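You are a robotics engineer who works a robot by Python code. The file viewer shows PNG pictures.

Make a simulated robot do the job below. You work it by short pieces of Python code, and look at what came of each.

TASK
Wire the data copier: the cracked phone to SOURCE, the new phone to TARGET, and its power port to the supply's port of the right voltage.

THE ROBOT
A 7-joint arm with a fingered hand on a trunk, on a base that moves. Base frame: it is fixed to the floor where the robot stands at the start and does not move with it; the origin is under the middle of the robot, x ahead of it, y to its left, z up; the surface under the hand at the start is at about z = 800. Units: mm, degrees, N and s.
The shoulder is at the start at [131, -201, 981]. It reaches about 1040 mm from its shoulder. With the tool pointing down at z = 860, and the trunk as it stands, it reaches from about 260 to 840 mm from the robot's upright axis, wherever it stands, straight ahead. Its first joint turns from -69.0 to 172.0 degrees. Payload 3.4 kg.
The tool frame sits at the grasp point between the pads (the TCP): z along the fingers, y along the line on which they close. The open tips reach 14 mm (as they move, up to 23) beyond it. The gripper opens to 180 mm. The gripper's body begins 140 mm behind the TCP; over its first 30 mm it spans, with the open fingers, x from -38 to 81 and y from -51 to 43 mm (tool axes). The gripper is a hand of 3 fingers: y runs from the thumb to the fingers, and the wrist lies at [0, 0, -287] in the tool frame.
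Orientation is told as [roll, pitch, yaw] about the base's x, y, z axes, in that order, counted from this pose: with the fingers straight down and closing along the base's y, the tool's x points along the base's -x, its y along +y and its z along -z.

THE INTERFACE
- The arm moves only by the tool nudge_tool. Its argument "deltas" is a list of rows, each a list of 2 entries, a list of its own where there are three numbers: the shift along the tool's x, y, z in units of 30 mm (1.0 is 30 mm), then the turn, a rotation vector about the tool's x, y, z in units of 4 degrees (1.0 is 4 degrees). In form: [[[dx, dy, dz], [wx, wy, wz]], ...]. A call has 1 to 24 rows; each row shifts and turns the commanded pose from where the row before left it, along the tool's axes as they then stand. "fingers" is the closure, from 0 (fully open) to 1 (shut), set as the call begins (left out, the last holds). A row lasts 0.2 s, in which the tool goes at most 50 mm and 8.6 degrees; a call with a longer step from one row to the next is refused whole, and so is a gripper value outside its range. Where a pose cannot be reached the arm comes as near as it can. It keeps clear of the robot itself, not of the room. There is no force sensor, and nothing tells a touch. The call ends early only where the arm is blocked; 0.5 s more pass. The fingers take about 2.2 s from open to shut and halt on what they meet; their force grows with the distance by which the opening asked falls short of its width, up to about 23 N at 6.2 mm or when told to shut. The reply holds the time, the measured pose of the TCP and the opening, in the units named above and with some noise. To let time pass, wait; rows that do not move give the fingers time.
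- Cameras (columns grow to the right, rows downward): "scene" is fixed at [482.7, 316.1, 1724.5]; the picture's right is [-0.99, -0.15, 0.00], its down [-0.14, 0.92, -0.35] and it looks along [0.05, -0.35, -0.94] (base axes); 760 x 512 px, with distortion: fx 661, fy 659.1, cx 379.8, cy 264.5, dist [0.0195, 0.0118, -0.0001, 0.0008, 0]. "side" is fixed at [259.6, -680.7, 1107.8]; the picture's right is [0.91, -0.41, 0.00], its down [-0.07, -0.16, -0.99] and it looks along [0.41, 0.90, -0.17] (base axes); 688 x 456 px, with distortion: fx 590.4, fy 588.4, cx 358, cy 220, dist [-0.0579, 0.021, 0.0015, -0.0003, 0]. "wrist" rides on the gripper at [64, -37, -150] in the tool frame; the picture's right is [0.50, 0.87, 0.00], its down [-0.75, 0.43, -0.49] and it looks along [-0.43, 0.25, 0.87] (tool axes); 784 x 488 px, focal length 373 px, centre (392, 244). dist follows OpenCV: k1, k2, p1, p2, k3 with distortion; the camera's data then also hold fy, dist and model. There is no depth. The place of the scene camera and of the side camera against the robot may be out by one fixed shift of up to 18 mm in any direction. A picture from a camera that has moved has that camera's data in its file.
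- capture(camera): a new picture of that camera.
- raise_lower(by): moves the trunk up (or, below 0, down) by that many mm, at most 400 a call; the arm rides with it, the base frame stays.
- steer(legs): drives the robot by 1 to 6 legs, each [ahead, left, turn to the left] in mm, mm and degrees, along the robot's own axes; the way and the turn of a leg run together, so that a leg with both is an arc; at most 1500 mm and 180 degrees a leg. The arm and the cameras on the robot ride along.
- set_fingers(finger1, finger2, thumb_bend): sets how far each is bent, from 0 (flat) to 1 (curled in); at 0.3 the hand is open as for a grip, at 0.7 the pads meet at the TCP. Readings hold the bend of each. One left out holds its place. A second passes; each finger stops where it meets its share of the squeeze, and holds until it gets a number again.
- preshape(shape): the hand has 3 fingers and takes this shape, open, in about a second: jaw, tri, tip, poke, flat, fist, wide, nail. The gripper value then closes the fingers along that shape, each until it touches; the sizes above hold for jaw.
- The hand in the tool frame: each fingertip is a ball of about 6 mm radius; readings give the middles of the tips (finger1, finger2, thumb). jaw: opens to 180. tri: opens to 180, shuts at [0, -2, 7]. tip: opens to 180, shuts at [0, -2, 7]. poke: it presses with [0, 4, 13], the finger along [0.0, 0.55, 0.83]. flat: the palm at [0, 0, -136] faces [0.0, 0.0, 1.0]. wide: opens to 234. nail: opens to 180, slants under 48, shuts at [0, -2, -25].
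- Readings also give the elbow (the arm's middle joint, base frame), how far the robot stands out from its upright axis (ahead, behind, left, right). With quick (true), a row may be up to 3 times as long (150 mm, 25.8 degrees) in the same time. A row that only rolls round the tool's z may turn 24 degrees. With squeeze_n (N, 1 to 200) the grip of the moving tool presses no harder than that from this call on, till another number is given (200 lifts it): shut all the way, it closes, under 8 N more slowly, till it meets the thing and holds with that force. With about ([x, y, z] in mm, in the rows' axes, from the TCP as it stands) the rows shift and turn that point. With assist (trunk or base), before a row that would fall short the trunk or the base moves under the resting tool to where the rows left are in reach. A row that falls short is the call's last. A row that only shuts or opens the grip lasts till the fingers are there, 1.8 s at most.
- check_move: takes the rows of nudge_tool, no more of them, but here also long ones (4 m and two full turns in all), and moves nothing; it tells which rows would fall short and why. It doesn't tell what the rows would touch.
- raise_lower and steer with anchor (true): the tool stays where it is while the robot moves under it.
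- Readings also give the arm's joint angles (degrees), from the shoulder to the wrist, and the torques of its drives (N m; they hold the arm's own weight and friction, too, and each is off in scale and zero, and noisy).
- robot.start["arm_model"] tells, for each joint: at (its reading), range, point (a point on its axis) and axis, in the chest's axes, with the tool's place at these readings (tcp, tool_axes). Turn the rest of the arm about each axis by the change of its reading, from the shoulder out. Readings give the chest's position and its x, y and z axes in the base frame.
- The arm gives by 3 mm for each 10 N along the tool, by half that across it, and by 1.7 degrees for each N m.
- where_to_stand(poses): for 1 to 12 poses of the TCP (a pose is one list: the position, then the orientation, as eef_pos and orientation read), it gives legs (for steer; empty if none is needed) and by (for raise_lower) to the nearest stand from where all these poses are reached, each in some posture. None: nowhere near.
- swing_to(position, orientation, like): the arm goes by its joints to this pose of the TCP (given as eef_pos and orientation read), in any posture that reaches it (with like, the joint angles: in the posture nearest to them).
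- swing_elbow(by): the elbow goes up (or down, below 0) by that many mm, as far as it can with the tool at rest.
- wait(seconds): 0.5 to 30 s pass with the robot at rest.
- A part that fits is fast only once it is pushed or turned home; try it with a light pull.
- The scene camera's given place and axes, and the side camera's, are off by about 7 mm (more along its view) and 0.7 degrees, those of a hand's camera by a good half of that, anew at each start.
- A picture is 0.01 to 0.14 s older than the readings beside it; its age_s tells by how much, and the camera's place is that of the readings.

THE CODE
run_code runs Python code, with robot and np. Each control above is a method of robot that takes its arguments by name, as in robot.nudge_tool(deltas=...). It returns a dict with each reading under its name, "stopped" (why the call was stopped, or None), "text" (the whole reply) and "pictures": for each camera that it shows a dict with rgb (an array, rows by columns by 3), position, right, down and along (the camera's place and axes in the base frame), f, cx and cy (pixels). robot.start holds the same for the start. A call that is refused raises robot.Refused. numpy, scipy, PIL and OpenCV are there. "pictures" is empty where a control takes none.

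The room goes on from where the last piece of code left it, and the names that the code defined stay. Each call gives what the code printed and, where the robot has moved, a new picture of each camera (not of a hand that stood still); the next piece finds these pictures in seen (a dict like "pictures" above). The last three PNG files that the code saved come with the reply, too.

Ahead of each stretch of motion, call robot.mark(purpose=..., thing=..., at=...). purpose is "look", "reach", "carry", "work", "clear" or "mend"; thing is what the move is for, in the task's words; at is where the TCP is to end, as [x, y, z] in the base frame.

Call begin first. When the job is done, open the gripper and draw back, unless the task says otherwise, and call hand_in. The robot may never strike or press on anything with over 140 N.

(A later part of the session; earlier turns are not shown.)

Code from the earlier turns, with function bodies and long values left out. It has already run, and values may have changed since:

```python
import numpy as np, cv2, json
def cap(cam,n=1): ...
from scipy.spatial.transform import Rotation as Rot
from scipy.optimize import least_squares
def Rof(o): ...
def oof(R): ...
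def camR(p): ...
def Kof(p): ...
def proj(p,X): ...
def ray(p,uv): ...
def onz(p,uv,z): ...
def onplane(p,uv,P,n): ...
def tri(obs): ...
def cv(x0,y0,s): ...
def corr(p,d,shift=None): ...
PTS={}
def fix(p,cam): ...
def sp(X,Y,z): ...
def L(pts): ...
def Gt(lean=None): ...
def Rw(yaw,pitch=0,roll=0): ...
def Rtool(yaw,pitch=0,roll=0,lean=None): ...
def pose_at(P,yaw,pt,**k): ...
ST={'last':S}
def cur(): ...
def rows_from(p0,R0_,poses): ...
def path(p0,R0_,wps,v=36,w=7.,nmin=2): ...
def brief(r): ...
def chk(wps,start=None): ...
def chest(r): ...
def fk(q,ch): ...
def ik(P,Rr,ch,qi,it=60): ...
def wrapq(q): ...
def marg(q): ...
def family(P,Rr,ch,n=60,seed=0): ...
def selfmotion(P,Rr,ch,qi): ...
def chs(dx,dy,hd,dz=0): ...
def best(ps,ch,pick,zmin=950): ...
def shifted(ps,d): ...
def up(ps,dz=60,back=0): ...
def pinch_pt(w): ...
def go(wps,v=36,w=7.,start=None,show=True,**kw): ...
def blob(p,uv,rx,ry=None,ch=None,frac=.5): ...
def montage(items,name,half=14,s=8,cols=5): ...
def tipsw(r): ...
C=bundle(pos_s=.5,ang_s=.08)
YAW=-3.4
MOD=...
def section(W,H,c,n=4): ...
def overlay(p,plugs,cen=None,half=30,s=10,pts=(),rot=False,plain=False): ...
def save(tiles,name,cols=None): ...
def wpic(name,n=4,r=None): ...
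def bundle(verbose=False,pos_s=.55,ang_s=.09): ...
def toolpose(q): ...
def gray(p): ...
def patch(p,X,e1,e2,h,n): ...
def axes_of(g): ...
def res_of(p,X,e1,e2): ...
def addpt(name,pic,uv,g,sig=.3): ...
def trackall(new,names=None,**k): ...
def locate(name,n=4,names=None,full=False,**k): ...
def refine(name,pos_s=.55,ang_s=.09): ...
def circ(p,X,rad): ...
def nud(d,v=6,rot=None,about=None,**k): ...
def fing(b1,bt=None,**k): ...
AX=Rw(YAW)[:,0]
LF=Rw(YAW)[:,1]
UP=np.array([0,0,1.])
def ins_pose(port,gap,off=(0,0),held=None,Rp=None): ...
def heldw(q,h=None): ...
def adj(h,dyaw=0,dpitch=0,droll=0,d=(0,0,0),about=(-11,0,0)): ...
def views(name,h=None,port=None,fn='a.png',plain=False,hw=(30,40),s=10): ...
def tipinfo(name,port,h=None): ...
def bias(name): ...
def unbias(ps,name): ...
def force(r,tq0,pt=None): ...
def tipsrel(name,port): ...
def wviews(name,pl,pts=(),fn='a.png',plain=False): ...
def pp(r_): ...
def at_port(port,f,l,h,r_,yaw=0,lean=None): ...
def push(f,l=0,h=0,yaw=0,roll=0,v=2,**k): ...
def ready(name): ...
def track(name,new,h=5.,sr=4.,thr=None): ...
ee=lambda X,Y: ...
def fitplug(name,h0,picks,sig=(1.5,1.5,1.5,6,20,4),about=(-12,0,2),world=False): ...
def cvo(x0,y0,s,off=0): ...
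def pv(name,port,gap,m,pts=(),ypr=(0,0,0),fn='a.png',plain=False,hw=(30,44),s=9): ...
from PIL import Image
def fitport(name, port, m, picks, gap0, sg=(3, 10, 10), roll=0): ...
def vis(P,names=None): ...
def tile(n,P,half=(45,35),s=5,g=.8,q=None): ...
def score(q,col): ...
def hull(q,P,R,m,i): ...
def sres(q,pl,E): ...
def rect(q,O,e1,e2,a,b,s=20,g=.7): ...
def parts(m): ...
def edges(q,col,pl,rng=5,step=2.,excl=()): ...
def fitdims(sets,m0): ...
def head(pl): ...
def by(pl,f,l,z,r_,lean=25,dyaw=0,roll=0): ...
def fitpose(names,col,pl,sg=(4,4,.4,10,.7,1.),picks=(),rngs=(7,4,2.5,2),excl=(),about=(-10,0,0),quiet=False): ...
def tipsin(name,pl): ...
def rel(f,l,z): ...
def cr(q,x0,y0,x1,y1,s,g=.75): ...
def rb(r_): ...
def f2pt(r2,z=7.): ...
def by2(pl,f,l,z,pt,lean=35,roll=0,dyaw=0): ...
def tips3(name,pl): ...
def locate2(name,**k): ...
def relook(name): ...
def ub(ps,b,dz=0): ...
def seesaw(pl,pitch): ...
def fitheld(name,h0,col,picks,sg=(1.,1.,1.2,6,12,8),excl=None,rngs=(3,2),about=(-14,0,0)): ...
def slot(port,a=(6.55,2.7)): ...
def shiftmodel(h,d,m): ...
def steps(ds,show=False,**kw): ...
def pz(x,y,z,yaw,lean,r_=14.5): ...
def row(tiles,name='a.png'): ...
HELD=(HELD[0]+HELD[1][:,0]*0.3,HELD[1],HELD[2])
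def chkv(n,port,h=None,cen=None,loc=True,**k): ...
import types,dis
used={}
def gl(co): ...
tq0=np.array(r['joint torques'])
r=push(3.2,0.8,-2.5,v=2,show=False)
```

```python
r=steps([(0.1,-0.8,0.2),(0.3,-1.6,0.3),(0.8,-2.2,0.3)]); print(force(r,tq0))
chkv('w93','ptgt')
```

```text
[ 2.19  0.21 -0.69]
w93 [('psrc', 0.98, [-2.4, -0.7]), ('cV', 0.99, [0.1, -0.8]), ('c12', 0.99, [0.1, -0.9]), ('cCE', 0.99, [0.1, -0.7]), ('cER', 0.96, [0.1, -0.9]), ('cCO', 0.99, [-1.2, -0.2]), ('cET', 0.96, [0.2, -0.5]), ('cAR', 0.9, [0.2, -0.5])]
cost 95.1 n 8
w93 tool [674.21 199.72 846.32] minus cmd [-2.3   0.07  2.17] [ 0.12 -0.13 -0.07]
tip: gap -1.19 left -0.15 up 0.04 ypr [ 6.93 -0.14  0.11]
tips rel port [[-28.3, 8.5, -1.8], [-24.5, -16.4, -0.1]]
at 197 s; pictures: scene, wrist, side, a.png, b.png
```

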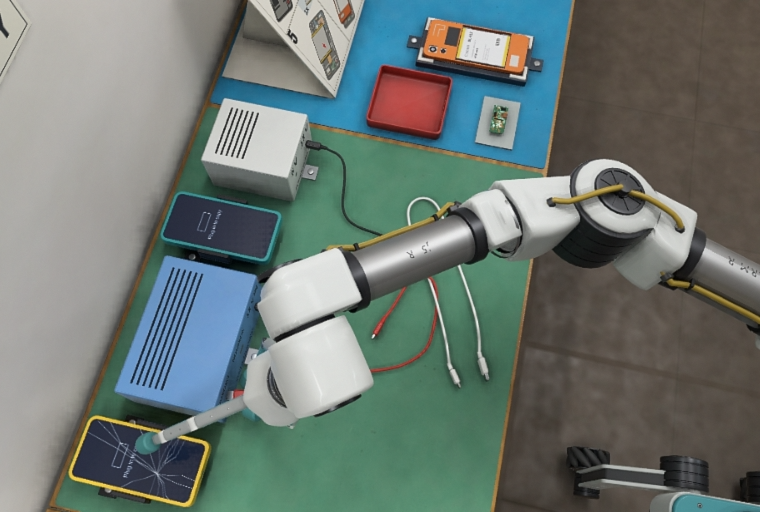

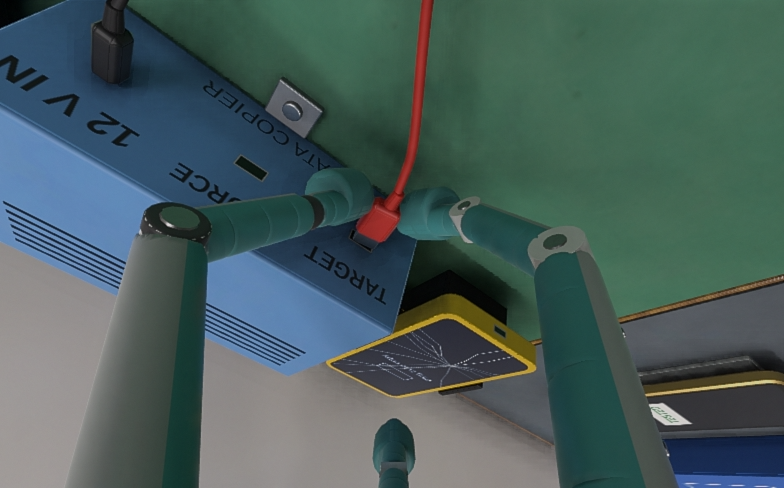

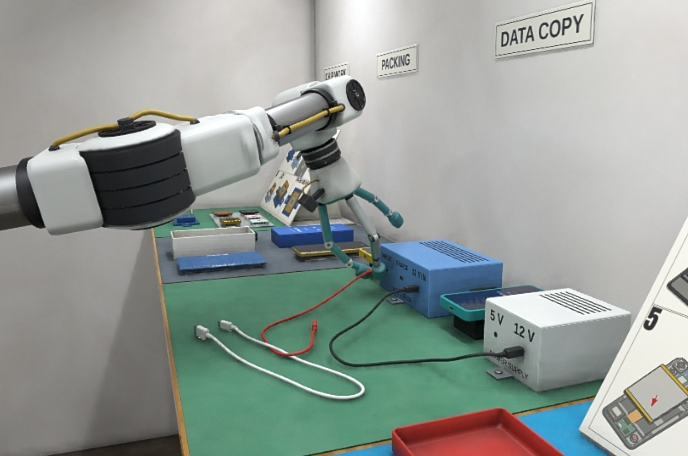

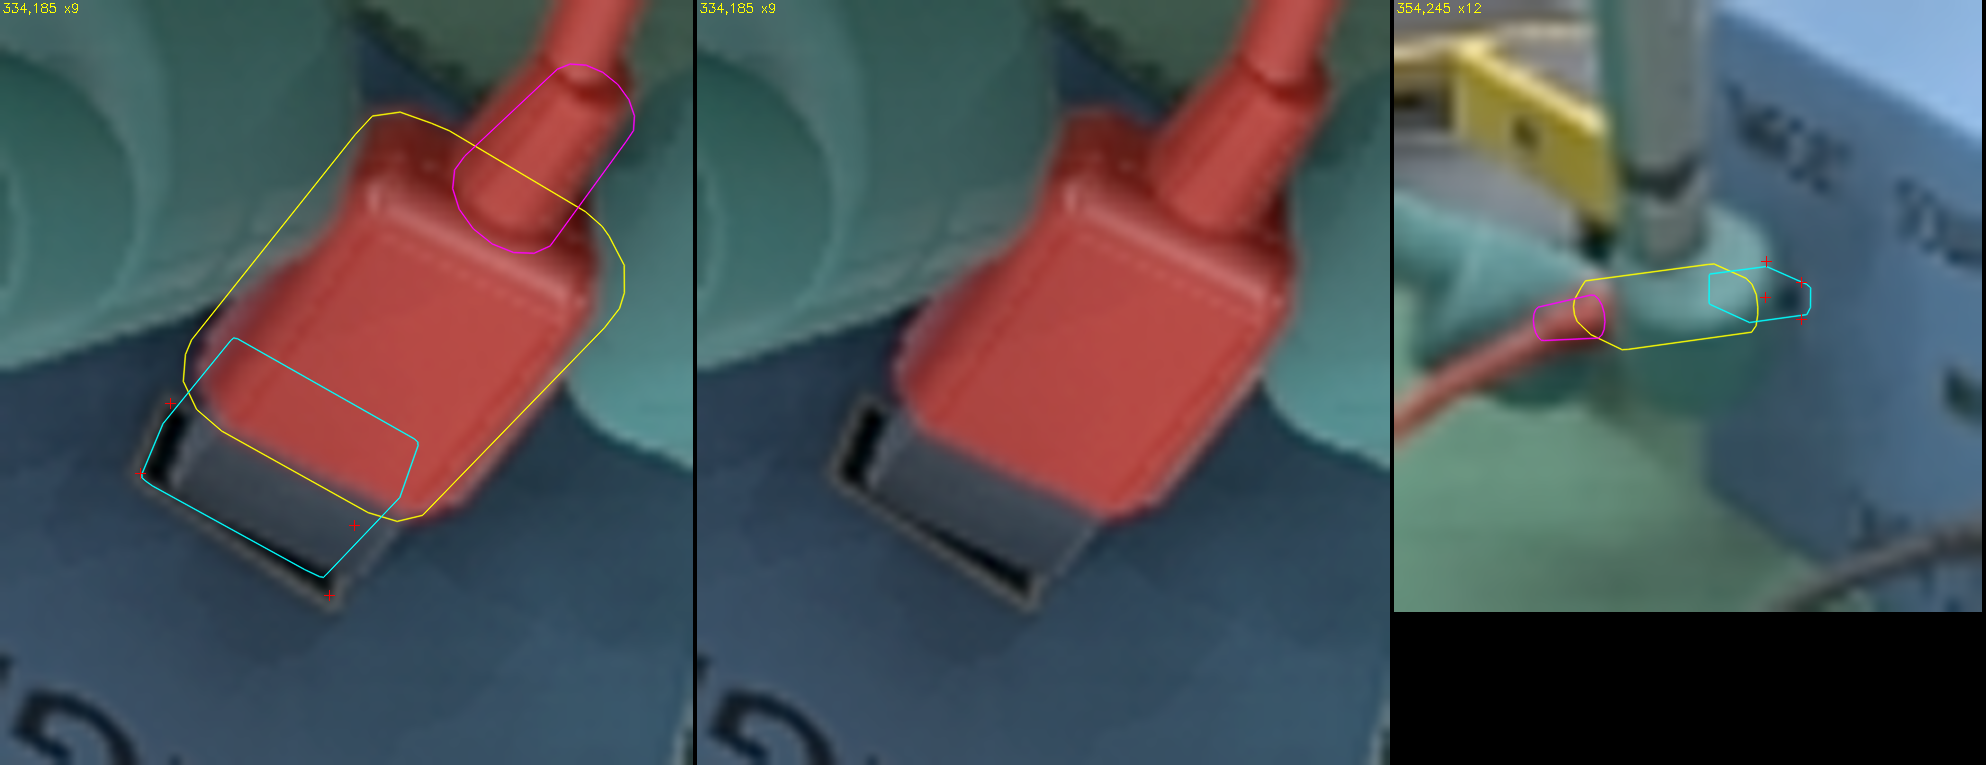

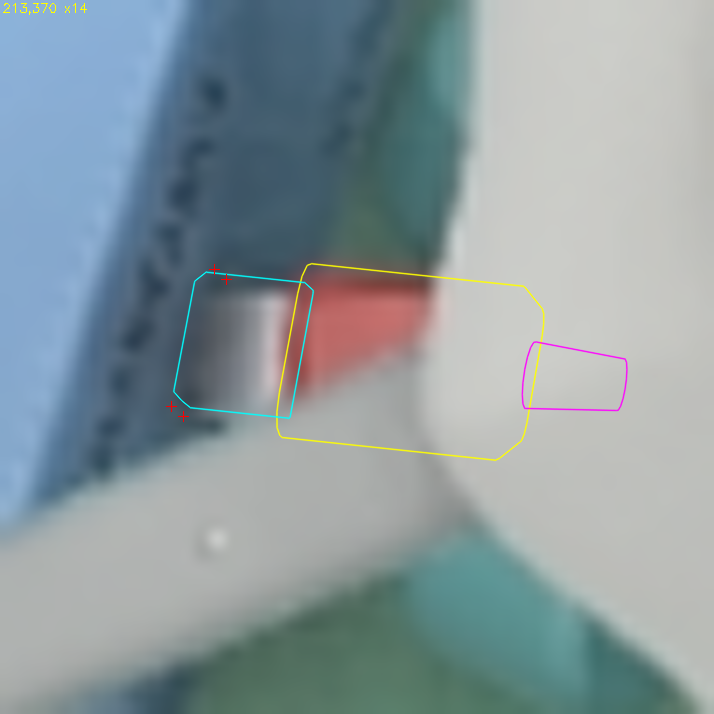

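```python
def cmdpose(port,gap,l,h,yaw=0,pitch=0,roll=0,bi=(-2.8,-.12,2.5),held=None):
    p=ins_pose(port,gap,off=(l,h),Rp=Rw(YAW+yaw,pitch,roll),held=held); return p[0]-np.array(bi),p[1]
def rowsgo(ps,**kw):
    P,R=ST['cmd']; r=robot.nudge_tool(deltas=rows_from(P,R,ps),**kw); ST['last']=r; ST['cmd']=ps[-1]
    if r['stopped']: print(r['text'])
    return r
ps=[cmdpose('ptgt',2.5,0.3,0.4,6),cmdpose('ptgt',5,0.8,0.6,4),cmdpose('ptgt',5,0.9,0.6,2.5),cmdpose('ptgt',3.2,0.9,0.6,2.5),cmdpose('ptgt',1.2,0.9,0.6,2.5),cmdpose('ptgt',-0.3,0.9,0.55,2.5)]
r=rowsgo(ps); print(force(r,tq0))
chkv('w94','ptgt')
```

```text
[ 0.5  -0.29  0.12]
w94 [('psrc', 0.98, [-2.3, 1.3]), ('cV', 0.99, [0.9, 1.1]), ('c12', 0.99, [0.7, 1.0]), ('cCE', 0.99, [0.2, 1.1]), ('cER', 0.98, [0.3, 1.4]), ('cCO', 0.98, [-1.3, 2.2]), ('cET', 0.97, [-0.3, 1.2]), ('cAR', 0.9, [-0.7, 1.2])]
cost 93.6 n 8
w94 tool [673.36 203.15 847.37] minus cmd [-3.08 -0.18  2.96] [ 0.31  0.06 -0.09]
tip: gap -0.01 left 0.81 up 0.96 ypr [2.41 0.06 0.31]
tips rel port [[-28.7, 11.7, -0.8], [-26.9, -13.4, 0.9]]
at 198 s; pictures: scene, wrist, side, a.png, b.png
```

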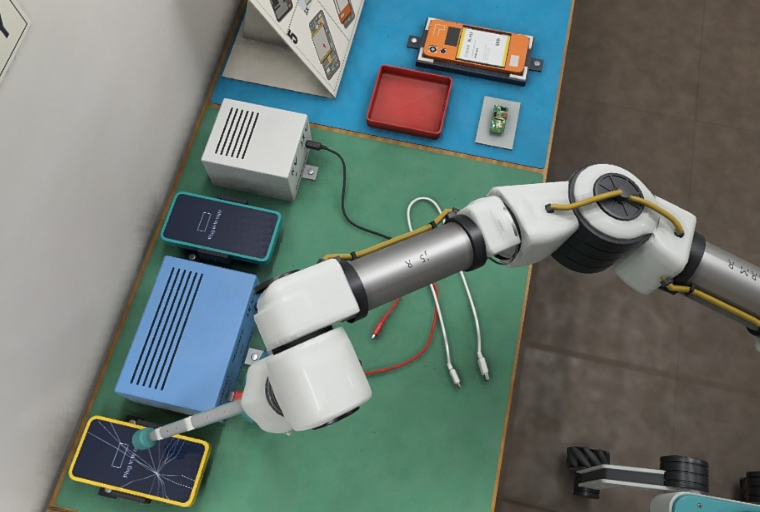

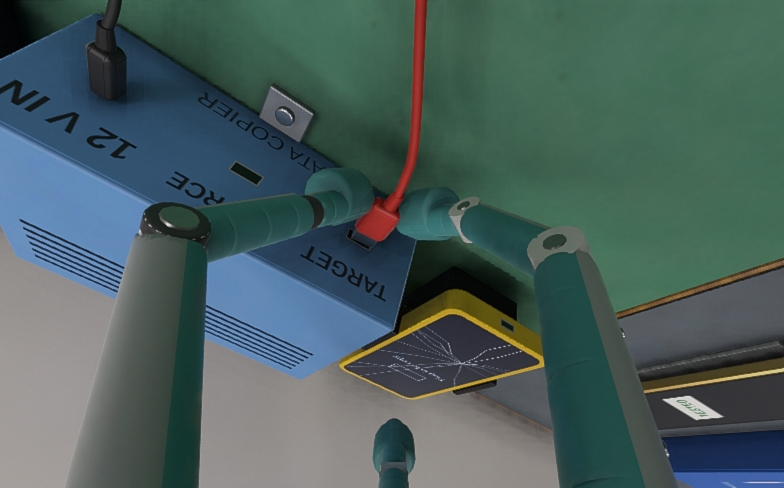

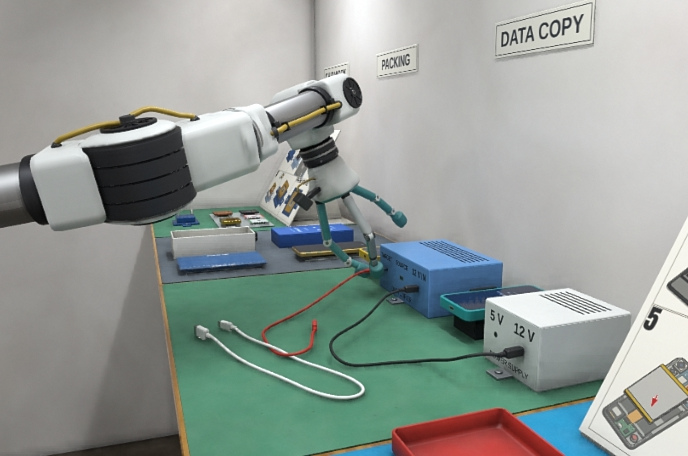

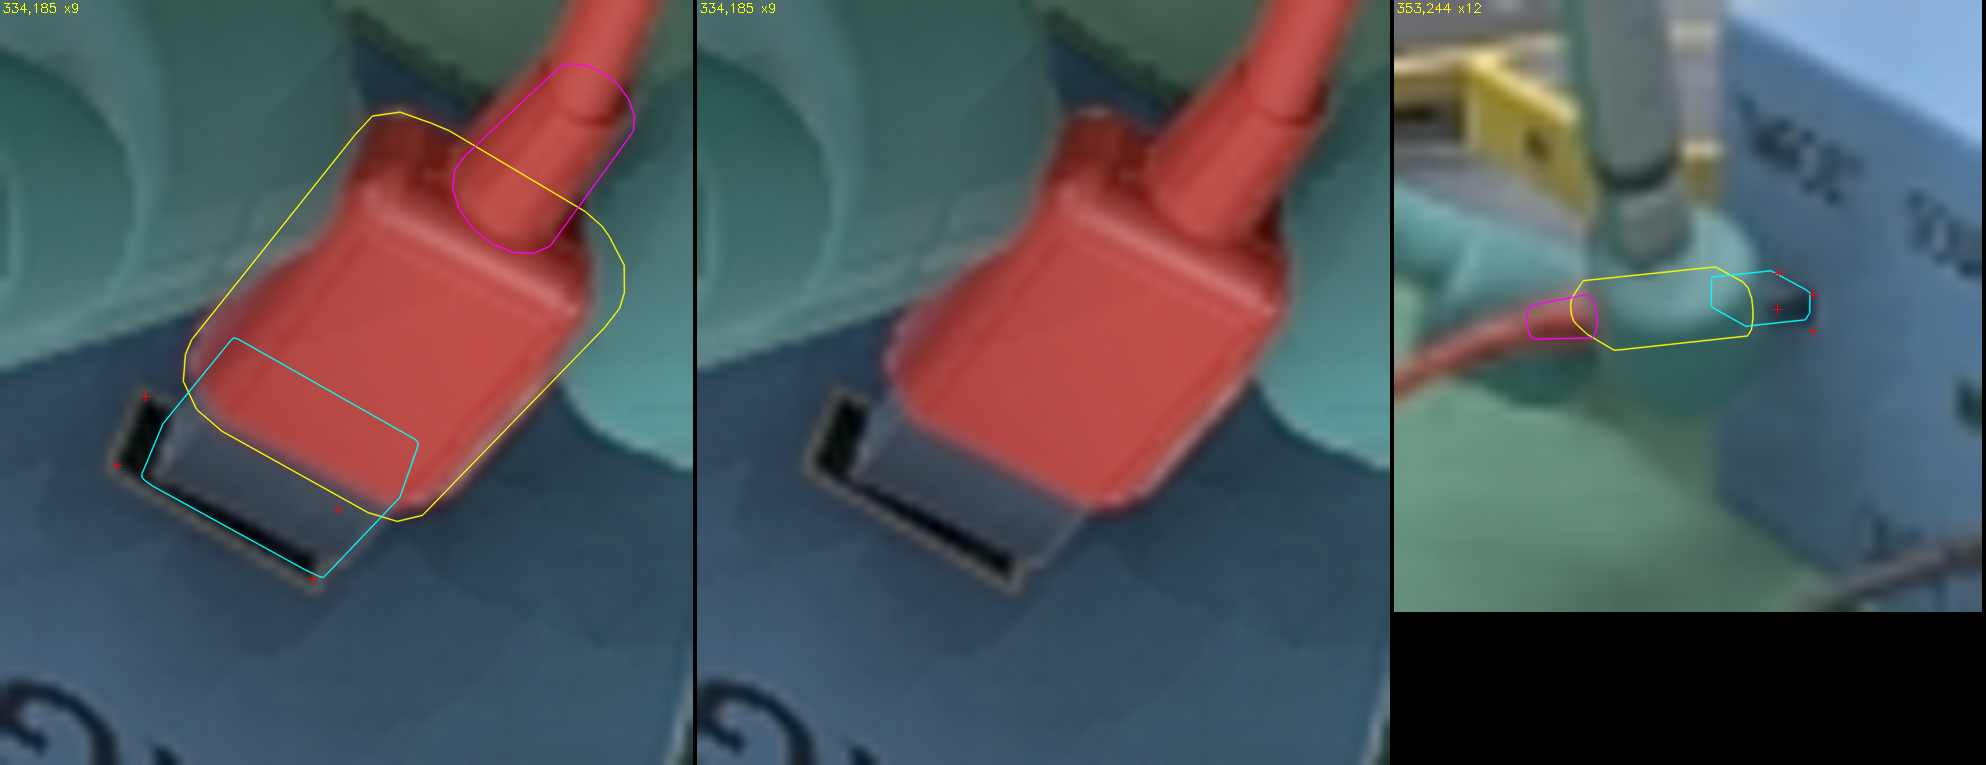

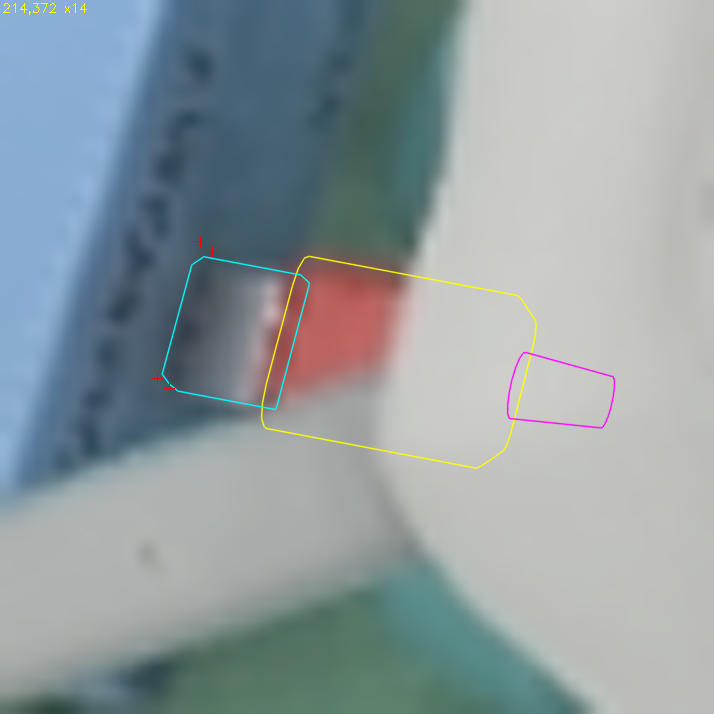

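```python
def hi(n): 
    q=C[n]; return q
t=[rect(C[n],PTS['ptgt'],-LF,UP,(-11,11),(-8,7),s=42,g=.55) for n in ['w90','w91','w92','w94']]
save(t,'a.png',2)
```

```text
at 198 s; pictures: a.png
```

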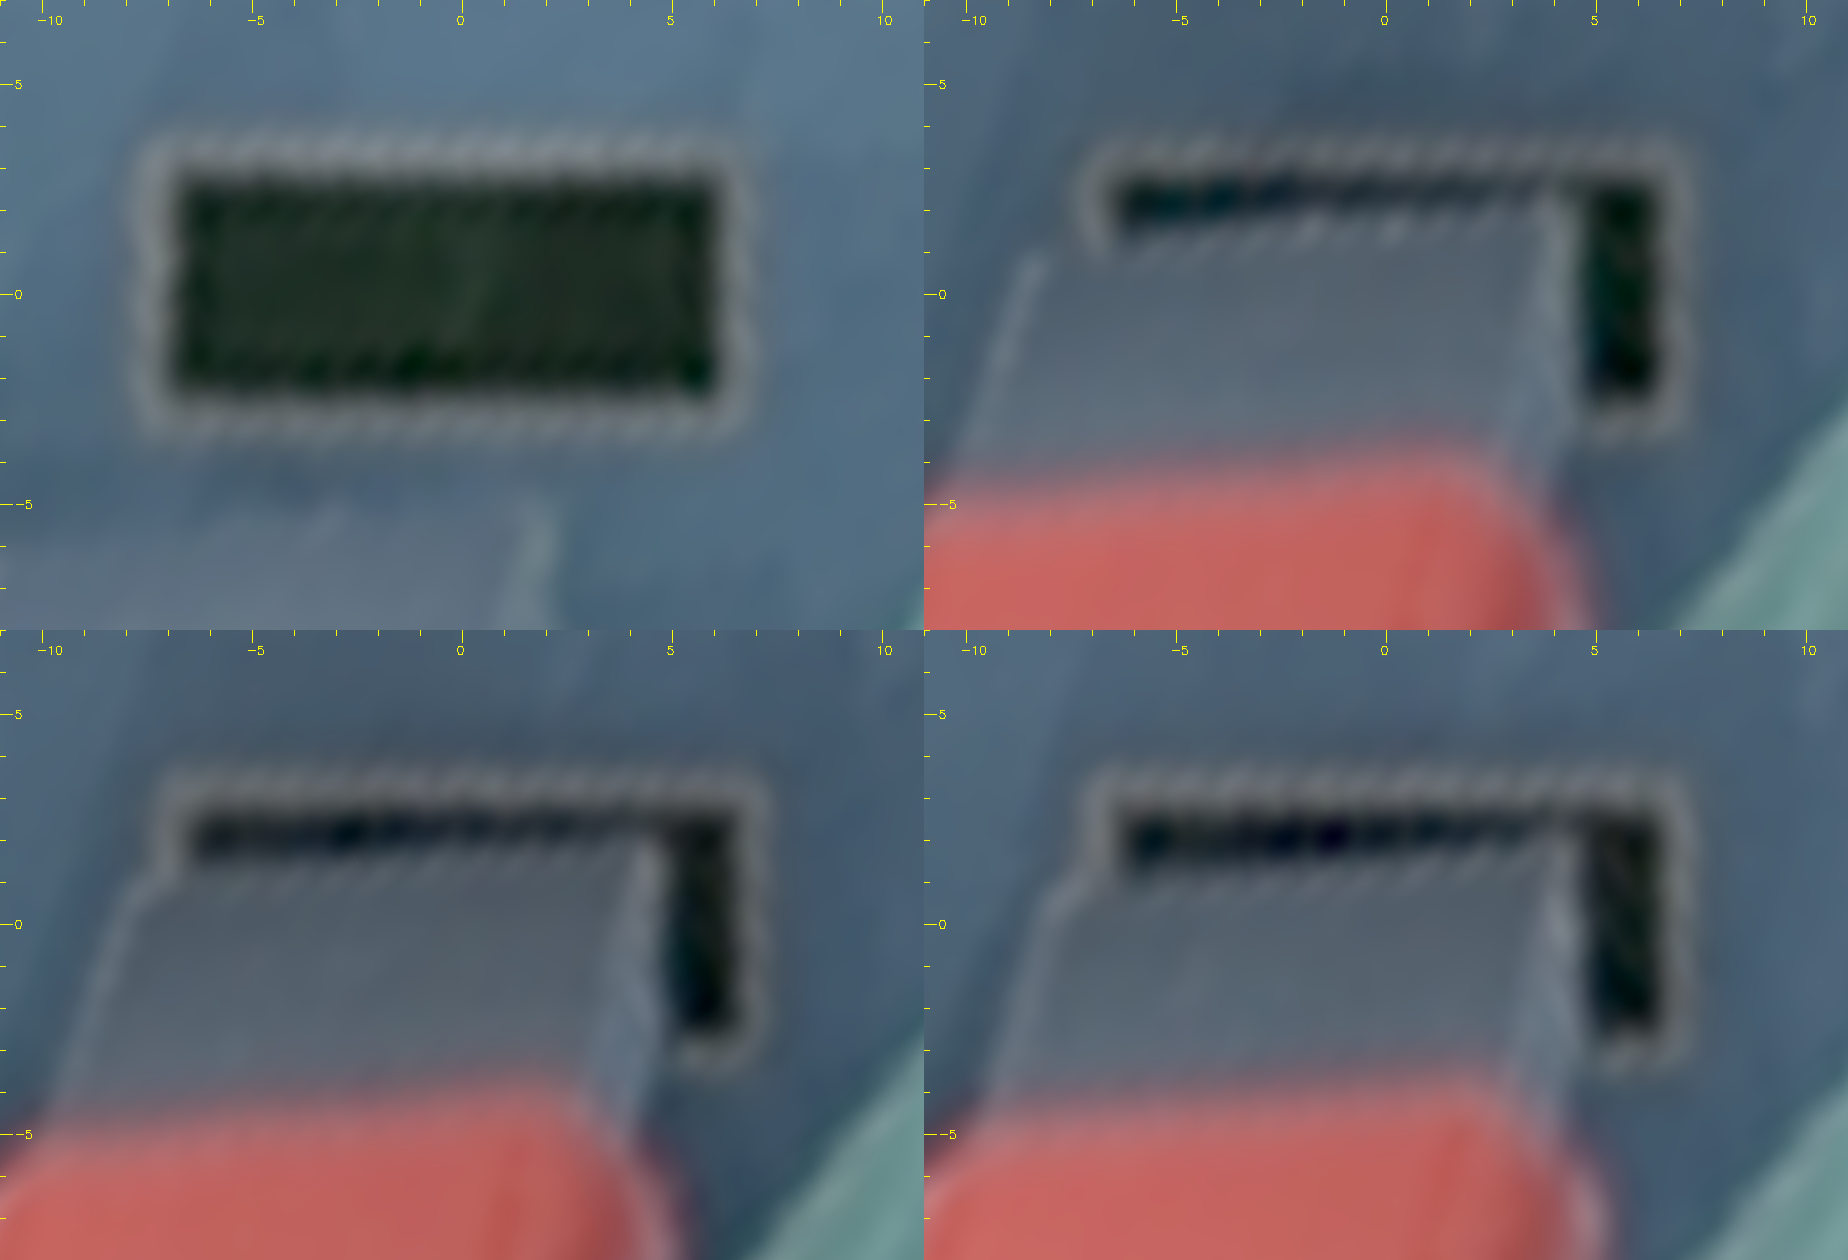

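```python
MOD['A']=dict(MOD['A'],box=True)
_parts0=parts
def parts(m):
    p=_parts0(m)
    if m.get('box'):
        ring=lambda x,s:np.c_[np.full(len(s),x),s]; s=section(m['sw'],m['sh'],.3,3); p[1]=(ring(0,s),ring(m['sl'],s))
    return p
def faceuv(n,port,x,y): return proj(C[n],PTS[port]-LF*x+UP*y)[0]
def fitnose(n,port,cR,cL,h0,gapR=None,sg=(1.,1.,.7,5,3,2),extra=(),sgap=.15):
    # cR,cL: top corners of the nose as seen in the face plane (x right,y up); returns held
    m=h0[2]; P,R=toolpose(C[n]); ab=np.array([-16.,0,0])
    def mk(x): return adj(h0,x[3],x[4],x[5],x[:3],about=ab)
    def f(x):
        h=mk(x); Pw,Rw_=P+R@h[0],R@h[1]; r=[]
        for s_,c in ((-1,cR),(1,cL)):
            X=Pw+Rw_@[m['sl'],s_*m['sw']/2,m['sh']/2]
            if c is not None: r+=list((proj(C[n],X)[0]-faceuv(n,port,*c))/.3)
            if s_==-1 and gapR is not None: r.append((-(X-PTS[port])@AX-gapR)/sgap)
        for pt,uv,s in extra: r+=list((proj(C[n],Pw+Rw_@np.array(pt,float))[0]-uv)/s)
        return np.r_[r,x/np.array(sg)]
    so=least_squares(f,np.zeros(6)); print('dx',so.x,'res',so.fun[:-6].round(1)); return mk(so.x)
w=cvo(334,185,9,697)
h0=(HELD[0],HELD[1],MOD['A'])
HELD=fitnose('w94','ptgt',(4.6,2.0),(-7.9,0.95),h0,gapR=0.1,extra=[((-20.2,-4.8,3.3),w(1068,200),.8),((-20.2,4.8,3.3),w(1272,310),.8),((-30,0,2.4),w(1290,112),.9)])
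tipinfo('w94','ptgt')
bi=(-3.0,-.15,2.85)
ps=[cmdpose('ptgt',3,1.2,0,4.5,bi=bi),cmdpose('ptgt',5.5,0.3,0.1,3,bi=bi),cmdpose('ptgt',5.5,0.1,0.1,2.5,bi=bi),cmdpose('ptgt',3.4,0.1,0.1,2.5,bi=bi),cmdpose('ptgt',1.4,0.1,0.1,2.5,bi=bi)]
print([((p[0]-ST['cmd'][0])@Rw(YAW)).round(1).tolist() for p in ps])
chkv('w94','ptgt',loc=False)
```

```text
dx [-0.59 -0.11 -0.75  1.66  1.07 -1.06] res [ 0.8  0.1  0.3 -0.9  0.3  3.4  0.5 -1.7 -2.2 -2.2  1.8]
tip: gap 0.62 left 1.44 up -0.28 ypr [ 4.07  1.13 -0.75]
[[-2.6, -0.6, -0.1], [-5.0, -0.7, -0.0], [-5.0, -0.6, -0.0], [-2.9, -0.6, -0.0], [-0.9, -0.6, -0.0]]
tip: gap 0.62 left 1.44 up -0.28 ypr [ 4.07  1.13 -0.75]
tips rel port [[-28.7, 11.7, -0.8], [-26.9, -13.4, 0.9]]
at 198 s; pictures: a.png, b.png
```

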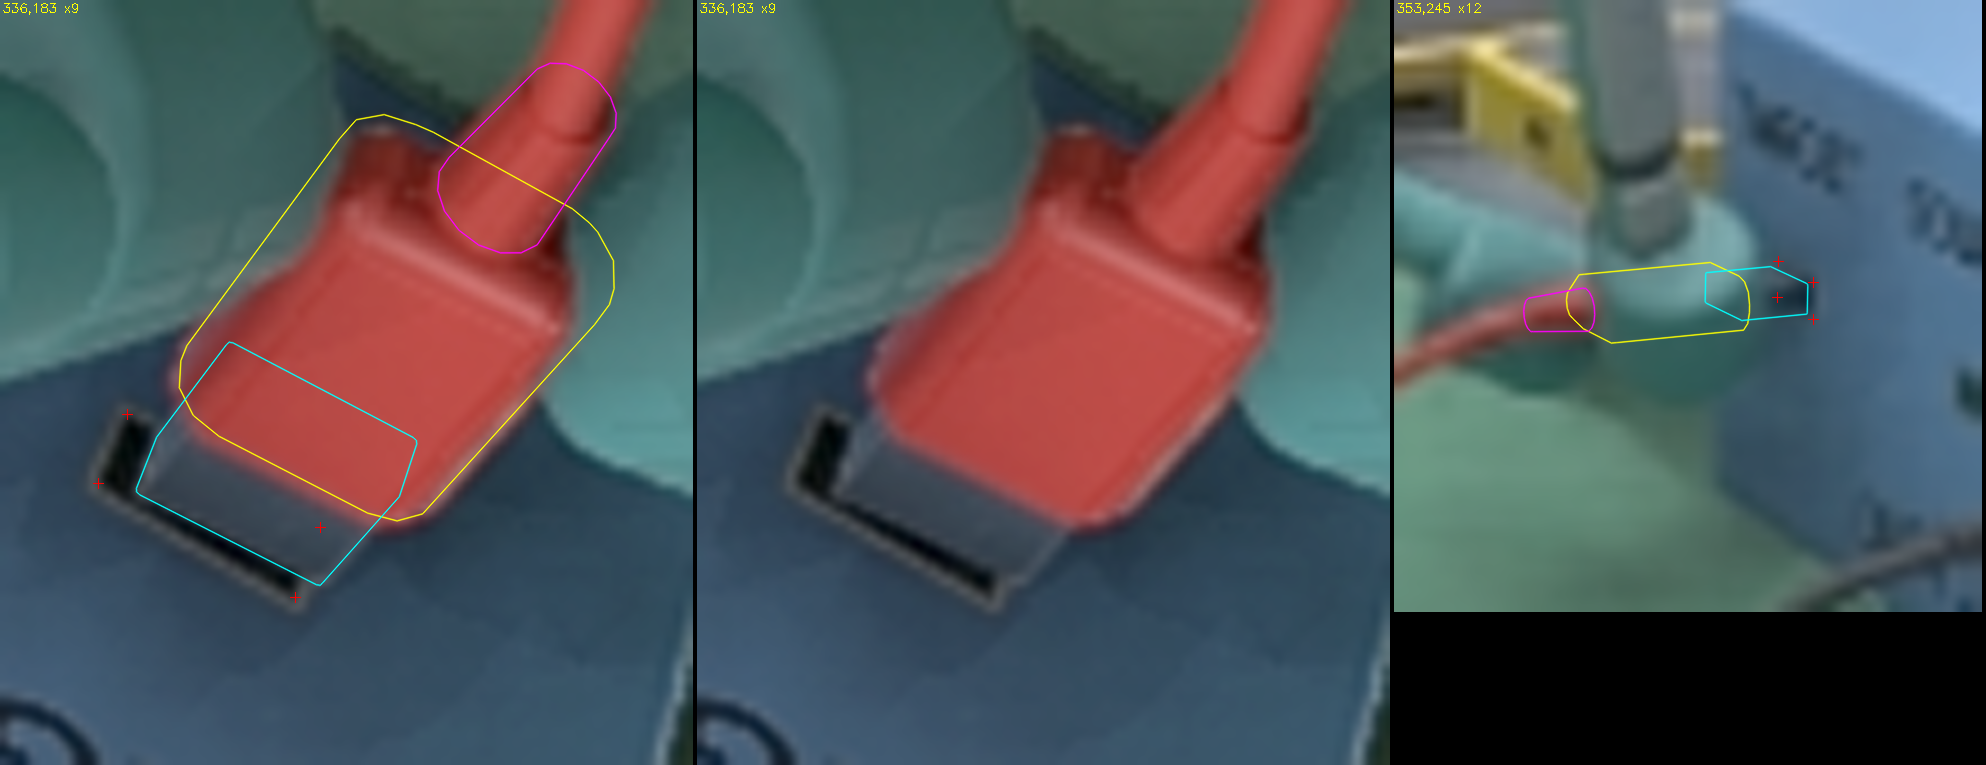

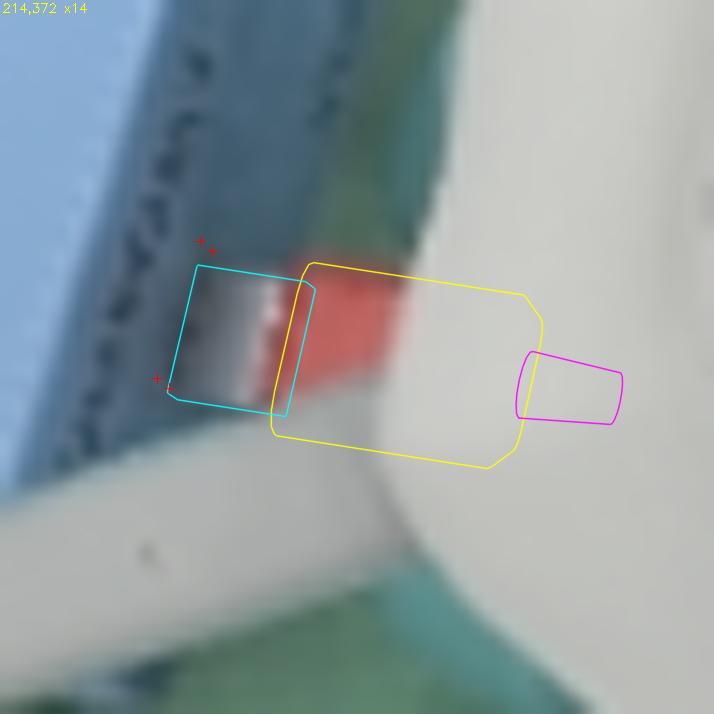

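```python
bi=(-3.05,-.17,2.9)
ps=[cmdpose('ptgt',3,1.2,0,4,1,-.5,bi=bi),cmdpose('ptgt',5.5,0.2,0.3,2.5,1,-.5,bi=bi),cmdpose('ptgt',5.5,-0.1,0.3,2,1,-.5,bi=bi),cmdpose('ptgt',3.4,-0.1,0.3,2,1,-.5,bi=bi),cmdpose('ptgt',1.5,-0.1,0.3,2,1,-.5,bi=bi)]
r=rowsgo(ps); print(force(r,tq0))
chkv('w95','ptgt')
Image.fromarray(rect(C['w95'],PTS['ptgt'],-LF,UP,(-11,11),(-8,7),s=42,g=.55)).save('c.png')
```

```text
[ 0.57  0.11 -0.77]
w95 [('psrc', 0.98, [-2.1, 0.3]), ('cV', 0.99, [0.9, 0.2]), ('c12', 0.99, [0.7, 0.1]), ('cCE', 0.98, [0.5, 0.2]), ('cER', 0.98, [0.4, 0.3]), ('cCO', 0.99, [-1.0, 1.0]), ('cET', 0.97, [0.2, 0.3]), ('cAR', 0.91, [-0.0, 0.2])]
cost 89.3 n 8
w95 tool [672.49 202.26 847.63] minus cmd [-3.08 -0.63  2.63] [ 0.31 -0.12  0.04]
tip: gap 1.49 left -0.50 up 0.07 ypr [ 2.04  0.89 -0.19]
tips rel port [[-29.2, 10.8, -0.4], [-28.2, -14.4, 1.0]]
at 200 s; pictures: scene, wrist, side, a.png, b.png, c.png
```

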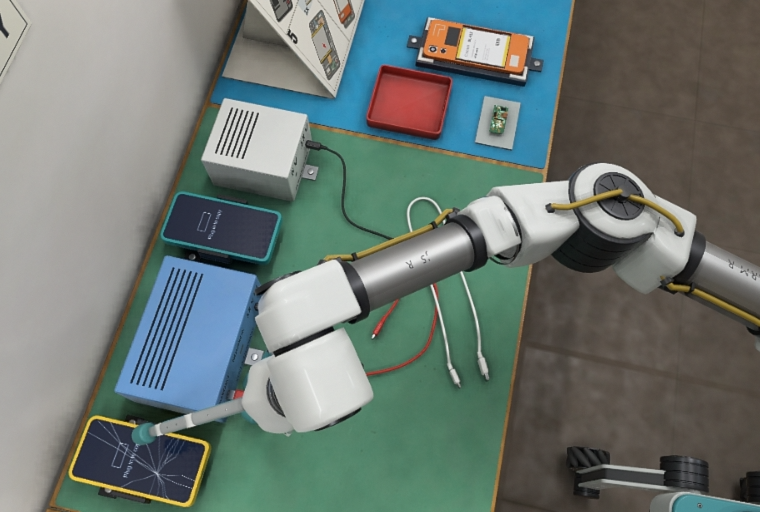

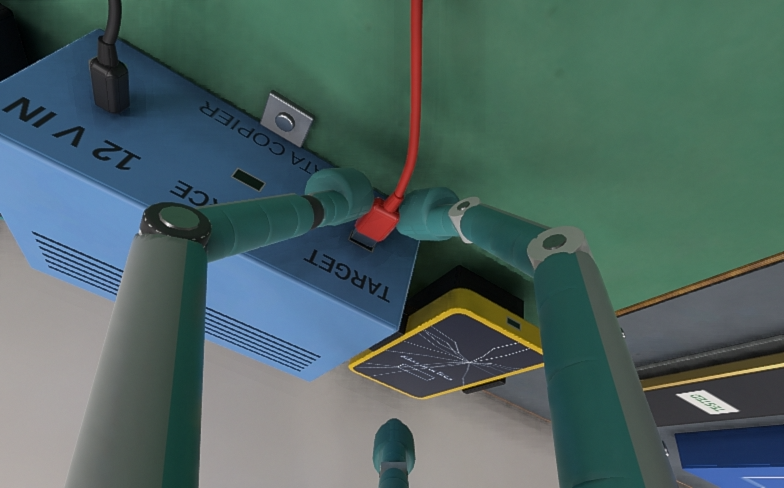

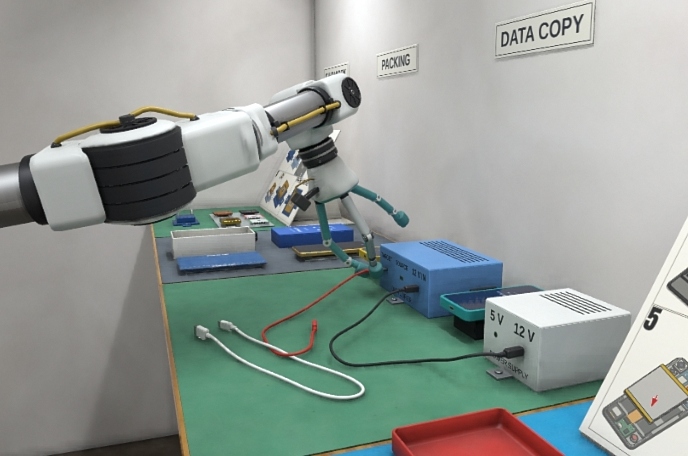

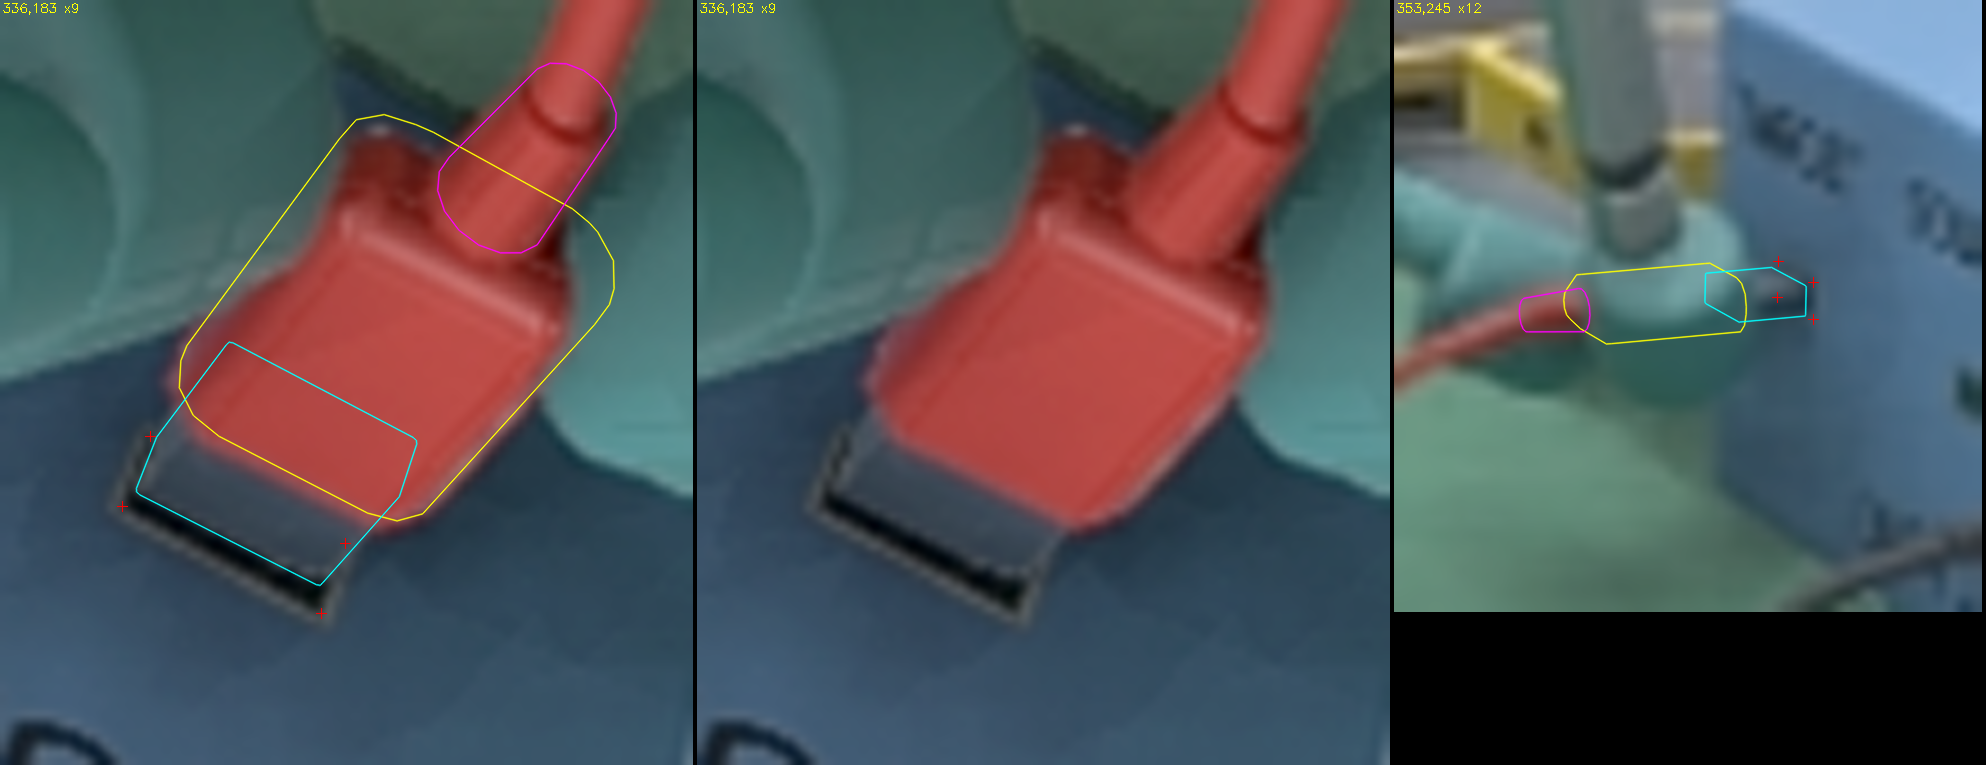

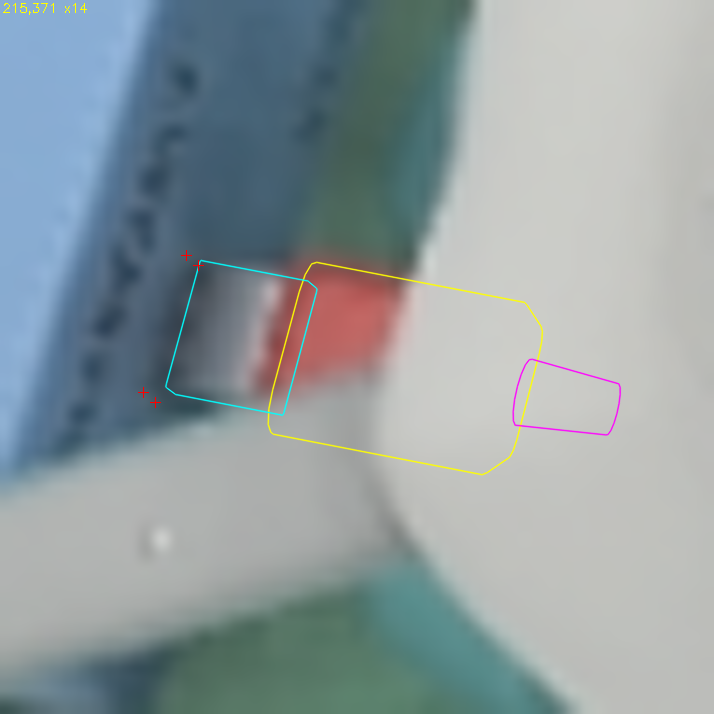

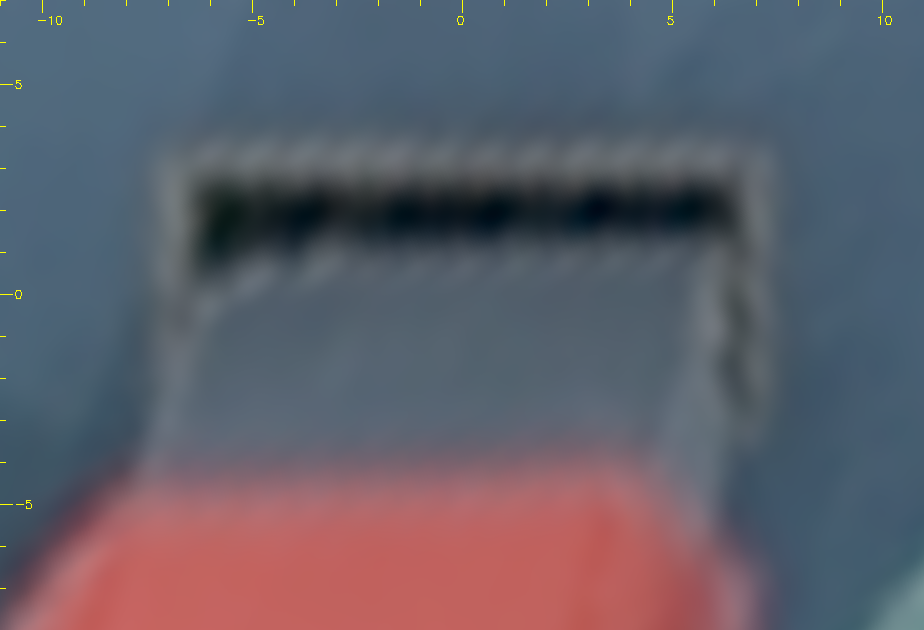

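```python
r=steps([(0.5,0.35,0.35),(1.5,0.45,0.4),(2.8,0.45,0.4)]); print(force(r,tq0))
chkv('w96','ptgt')
Image.fromarray(rect(C['w96'],PTS['ptgt'],-LF,UP,(-11,11),(-8,7),s=42,g=.55)).save('c.png')
```

```text
[ 2.34  0.11 -0.41]
w96 [('psrc', 0.98, [-1.3, 1.7]), ('cV', 0.99, [2.3, 1.3]), ('c12', 0.99, [2.0, 1.3]), ('cCE', 0.98, [1.3, 1.3]), ('cER', 0.97, [1.5, 1.9]), ('cCO', 0.98, [-0.2, 2.7]), ('cET', 0.97, [0.4, 1.5]), ('cAR', 0.91, [-0.0, 1.4])]
cost 94.3 n 8
w96 tool [674.64 202.42 848.9 ] minus cmd [-3.76 -0.76  3.5 ] [ 0.33 -0.05  0.05]
tip: gap -0.64 left -0.21 up 1.30 ypr [ 2.05  0.95 -0.17]
tips rel port [[-27.1, 11.1, 0.9], [-26.1, -14.1, 2.2]]
at 201 s; pictures: scene, wrist, side, a.png, b.png, c.png
```

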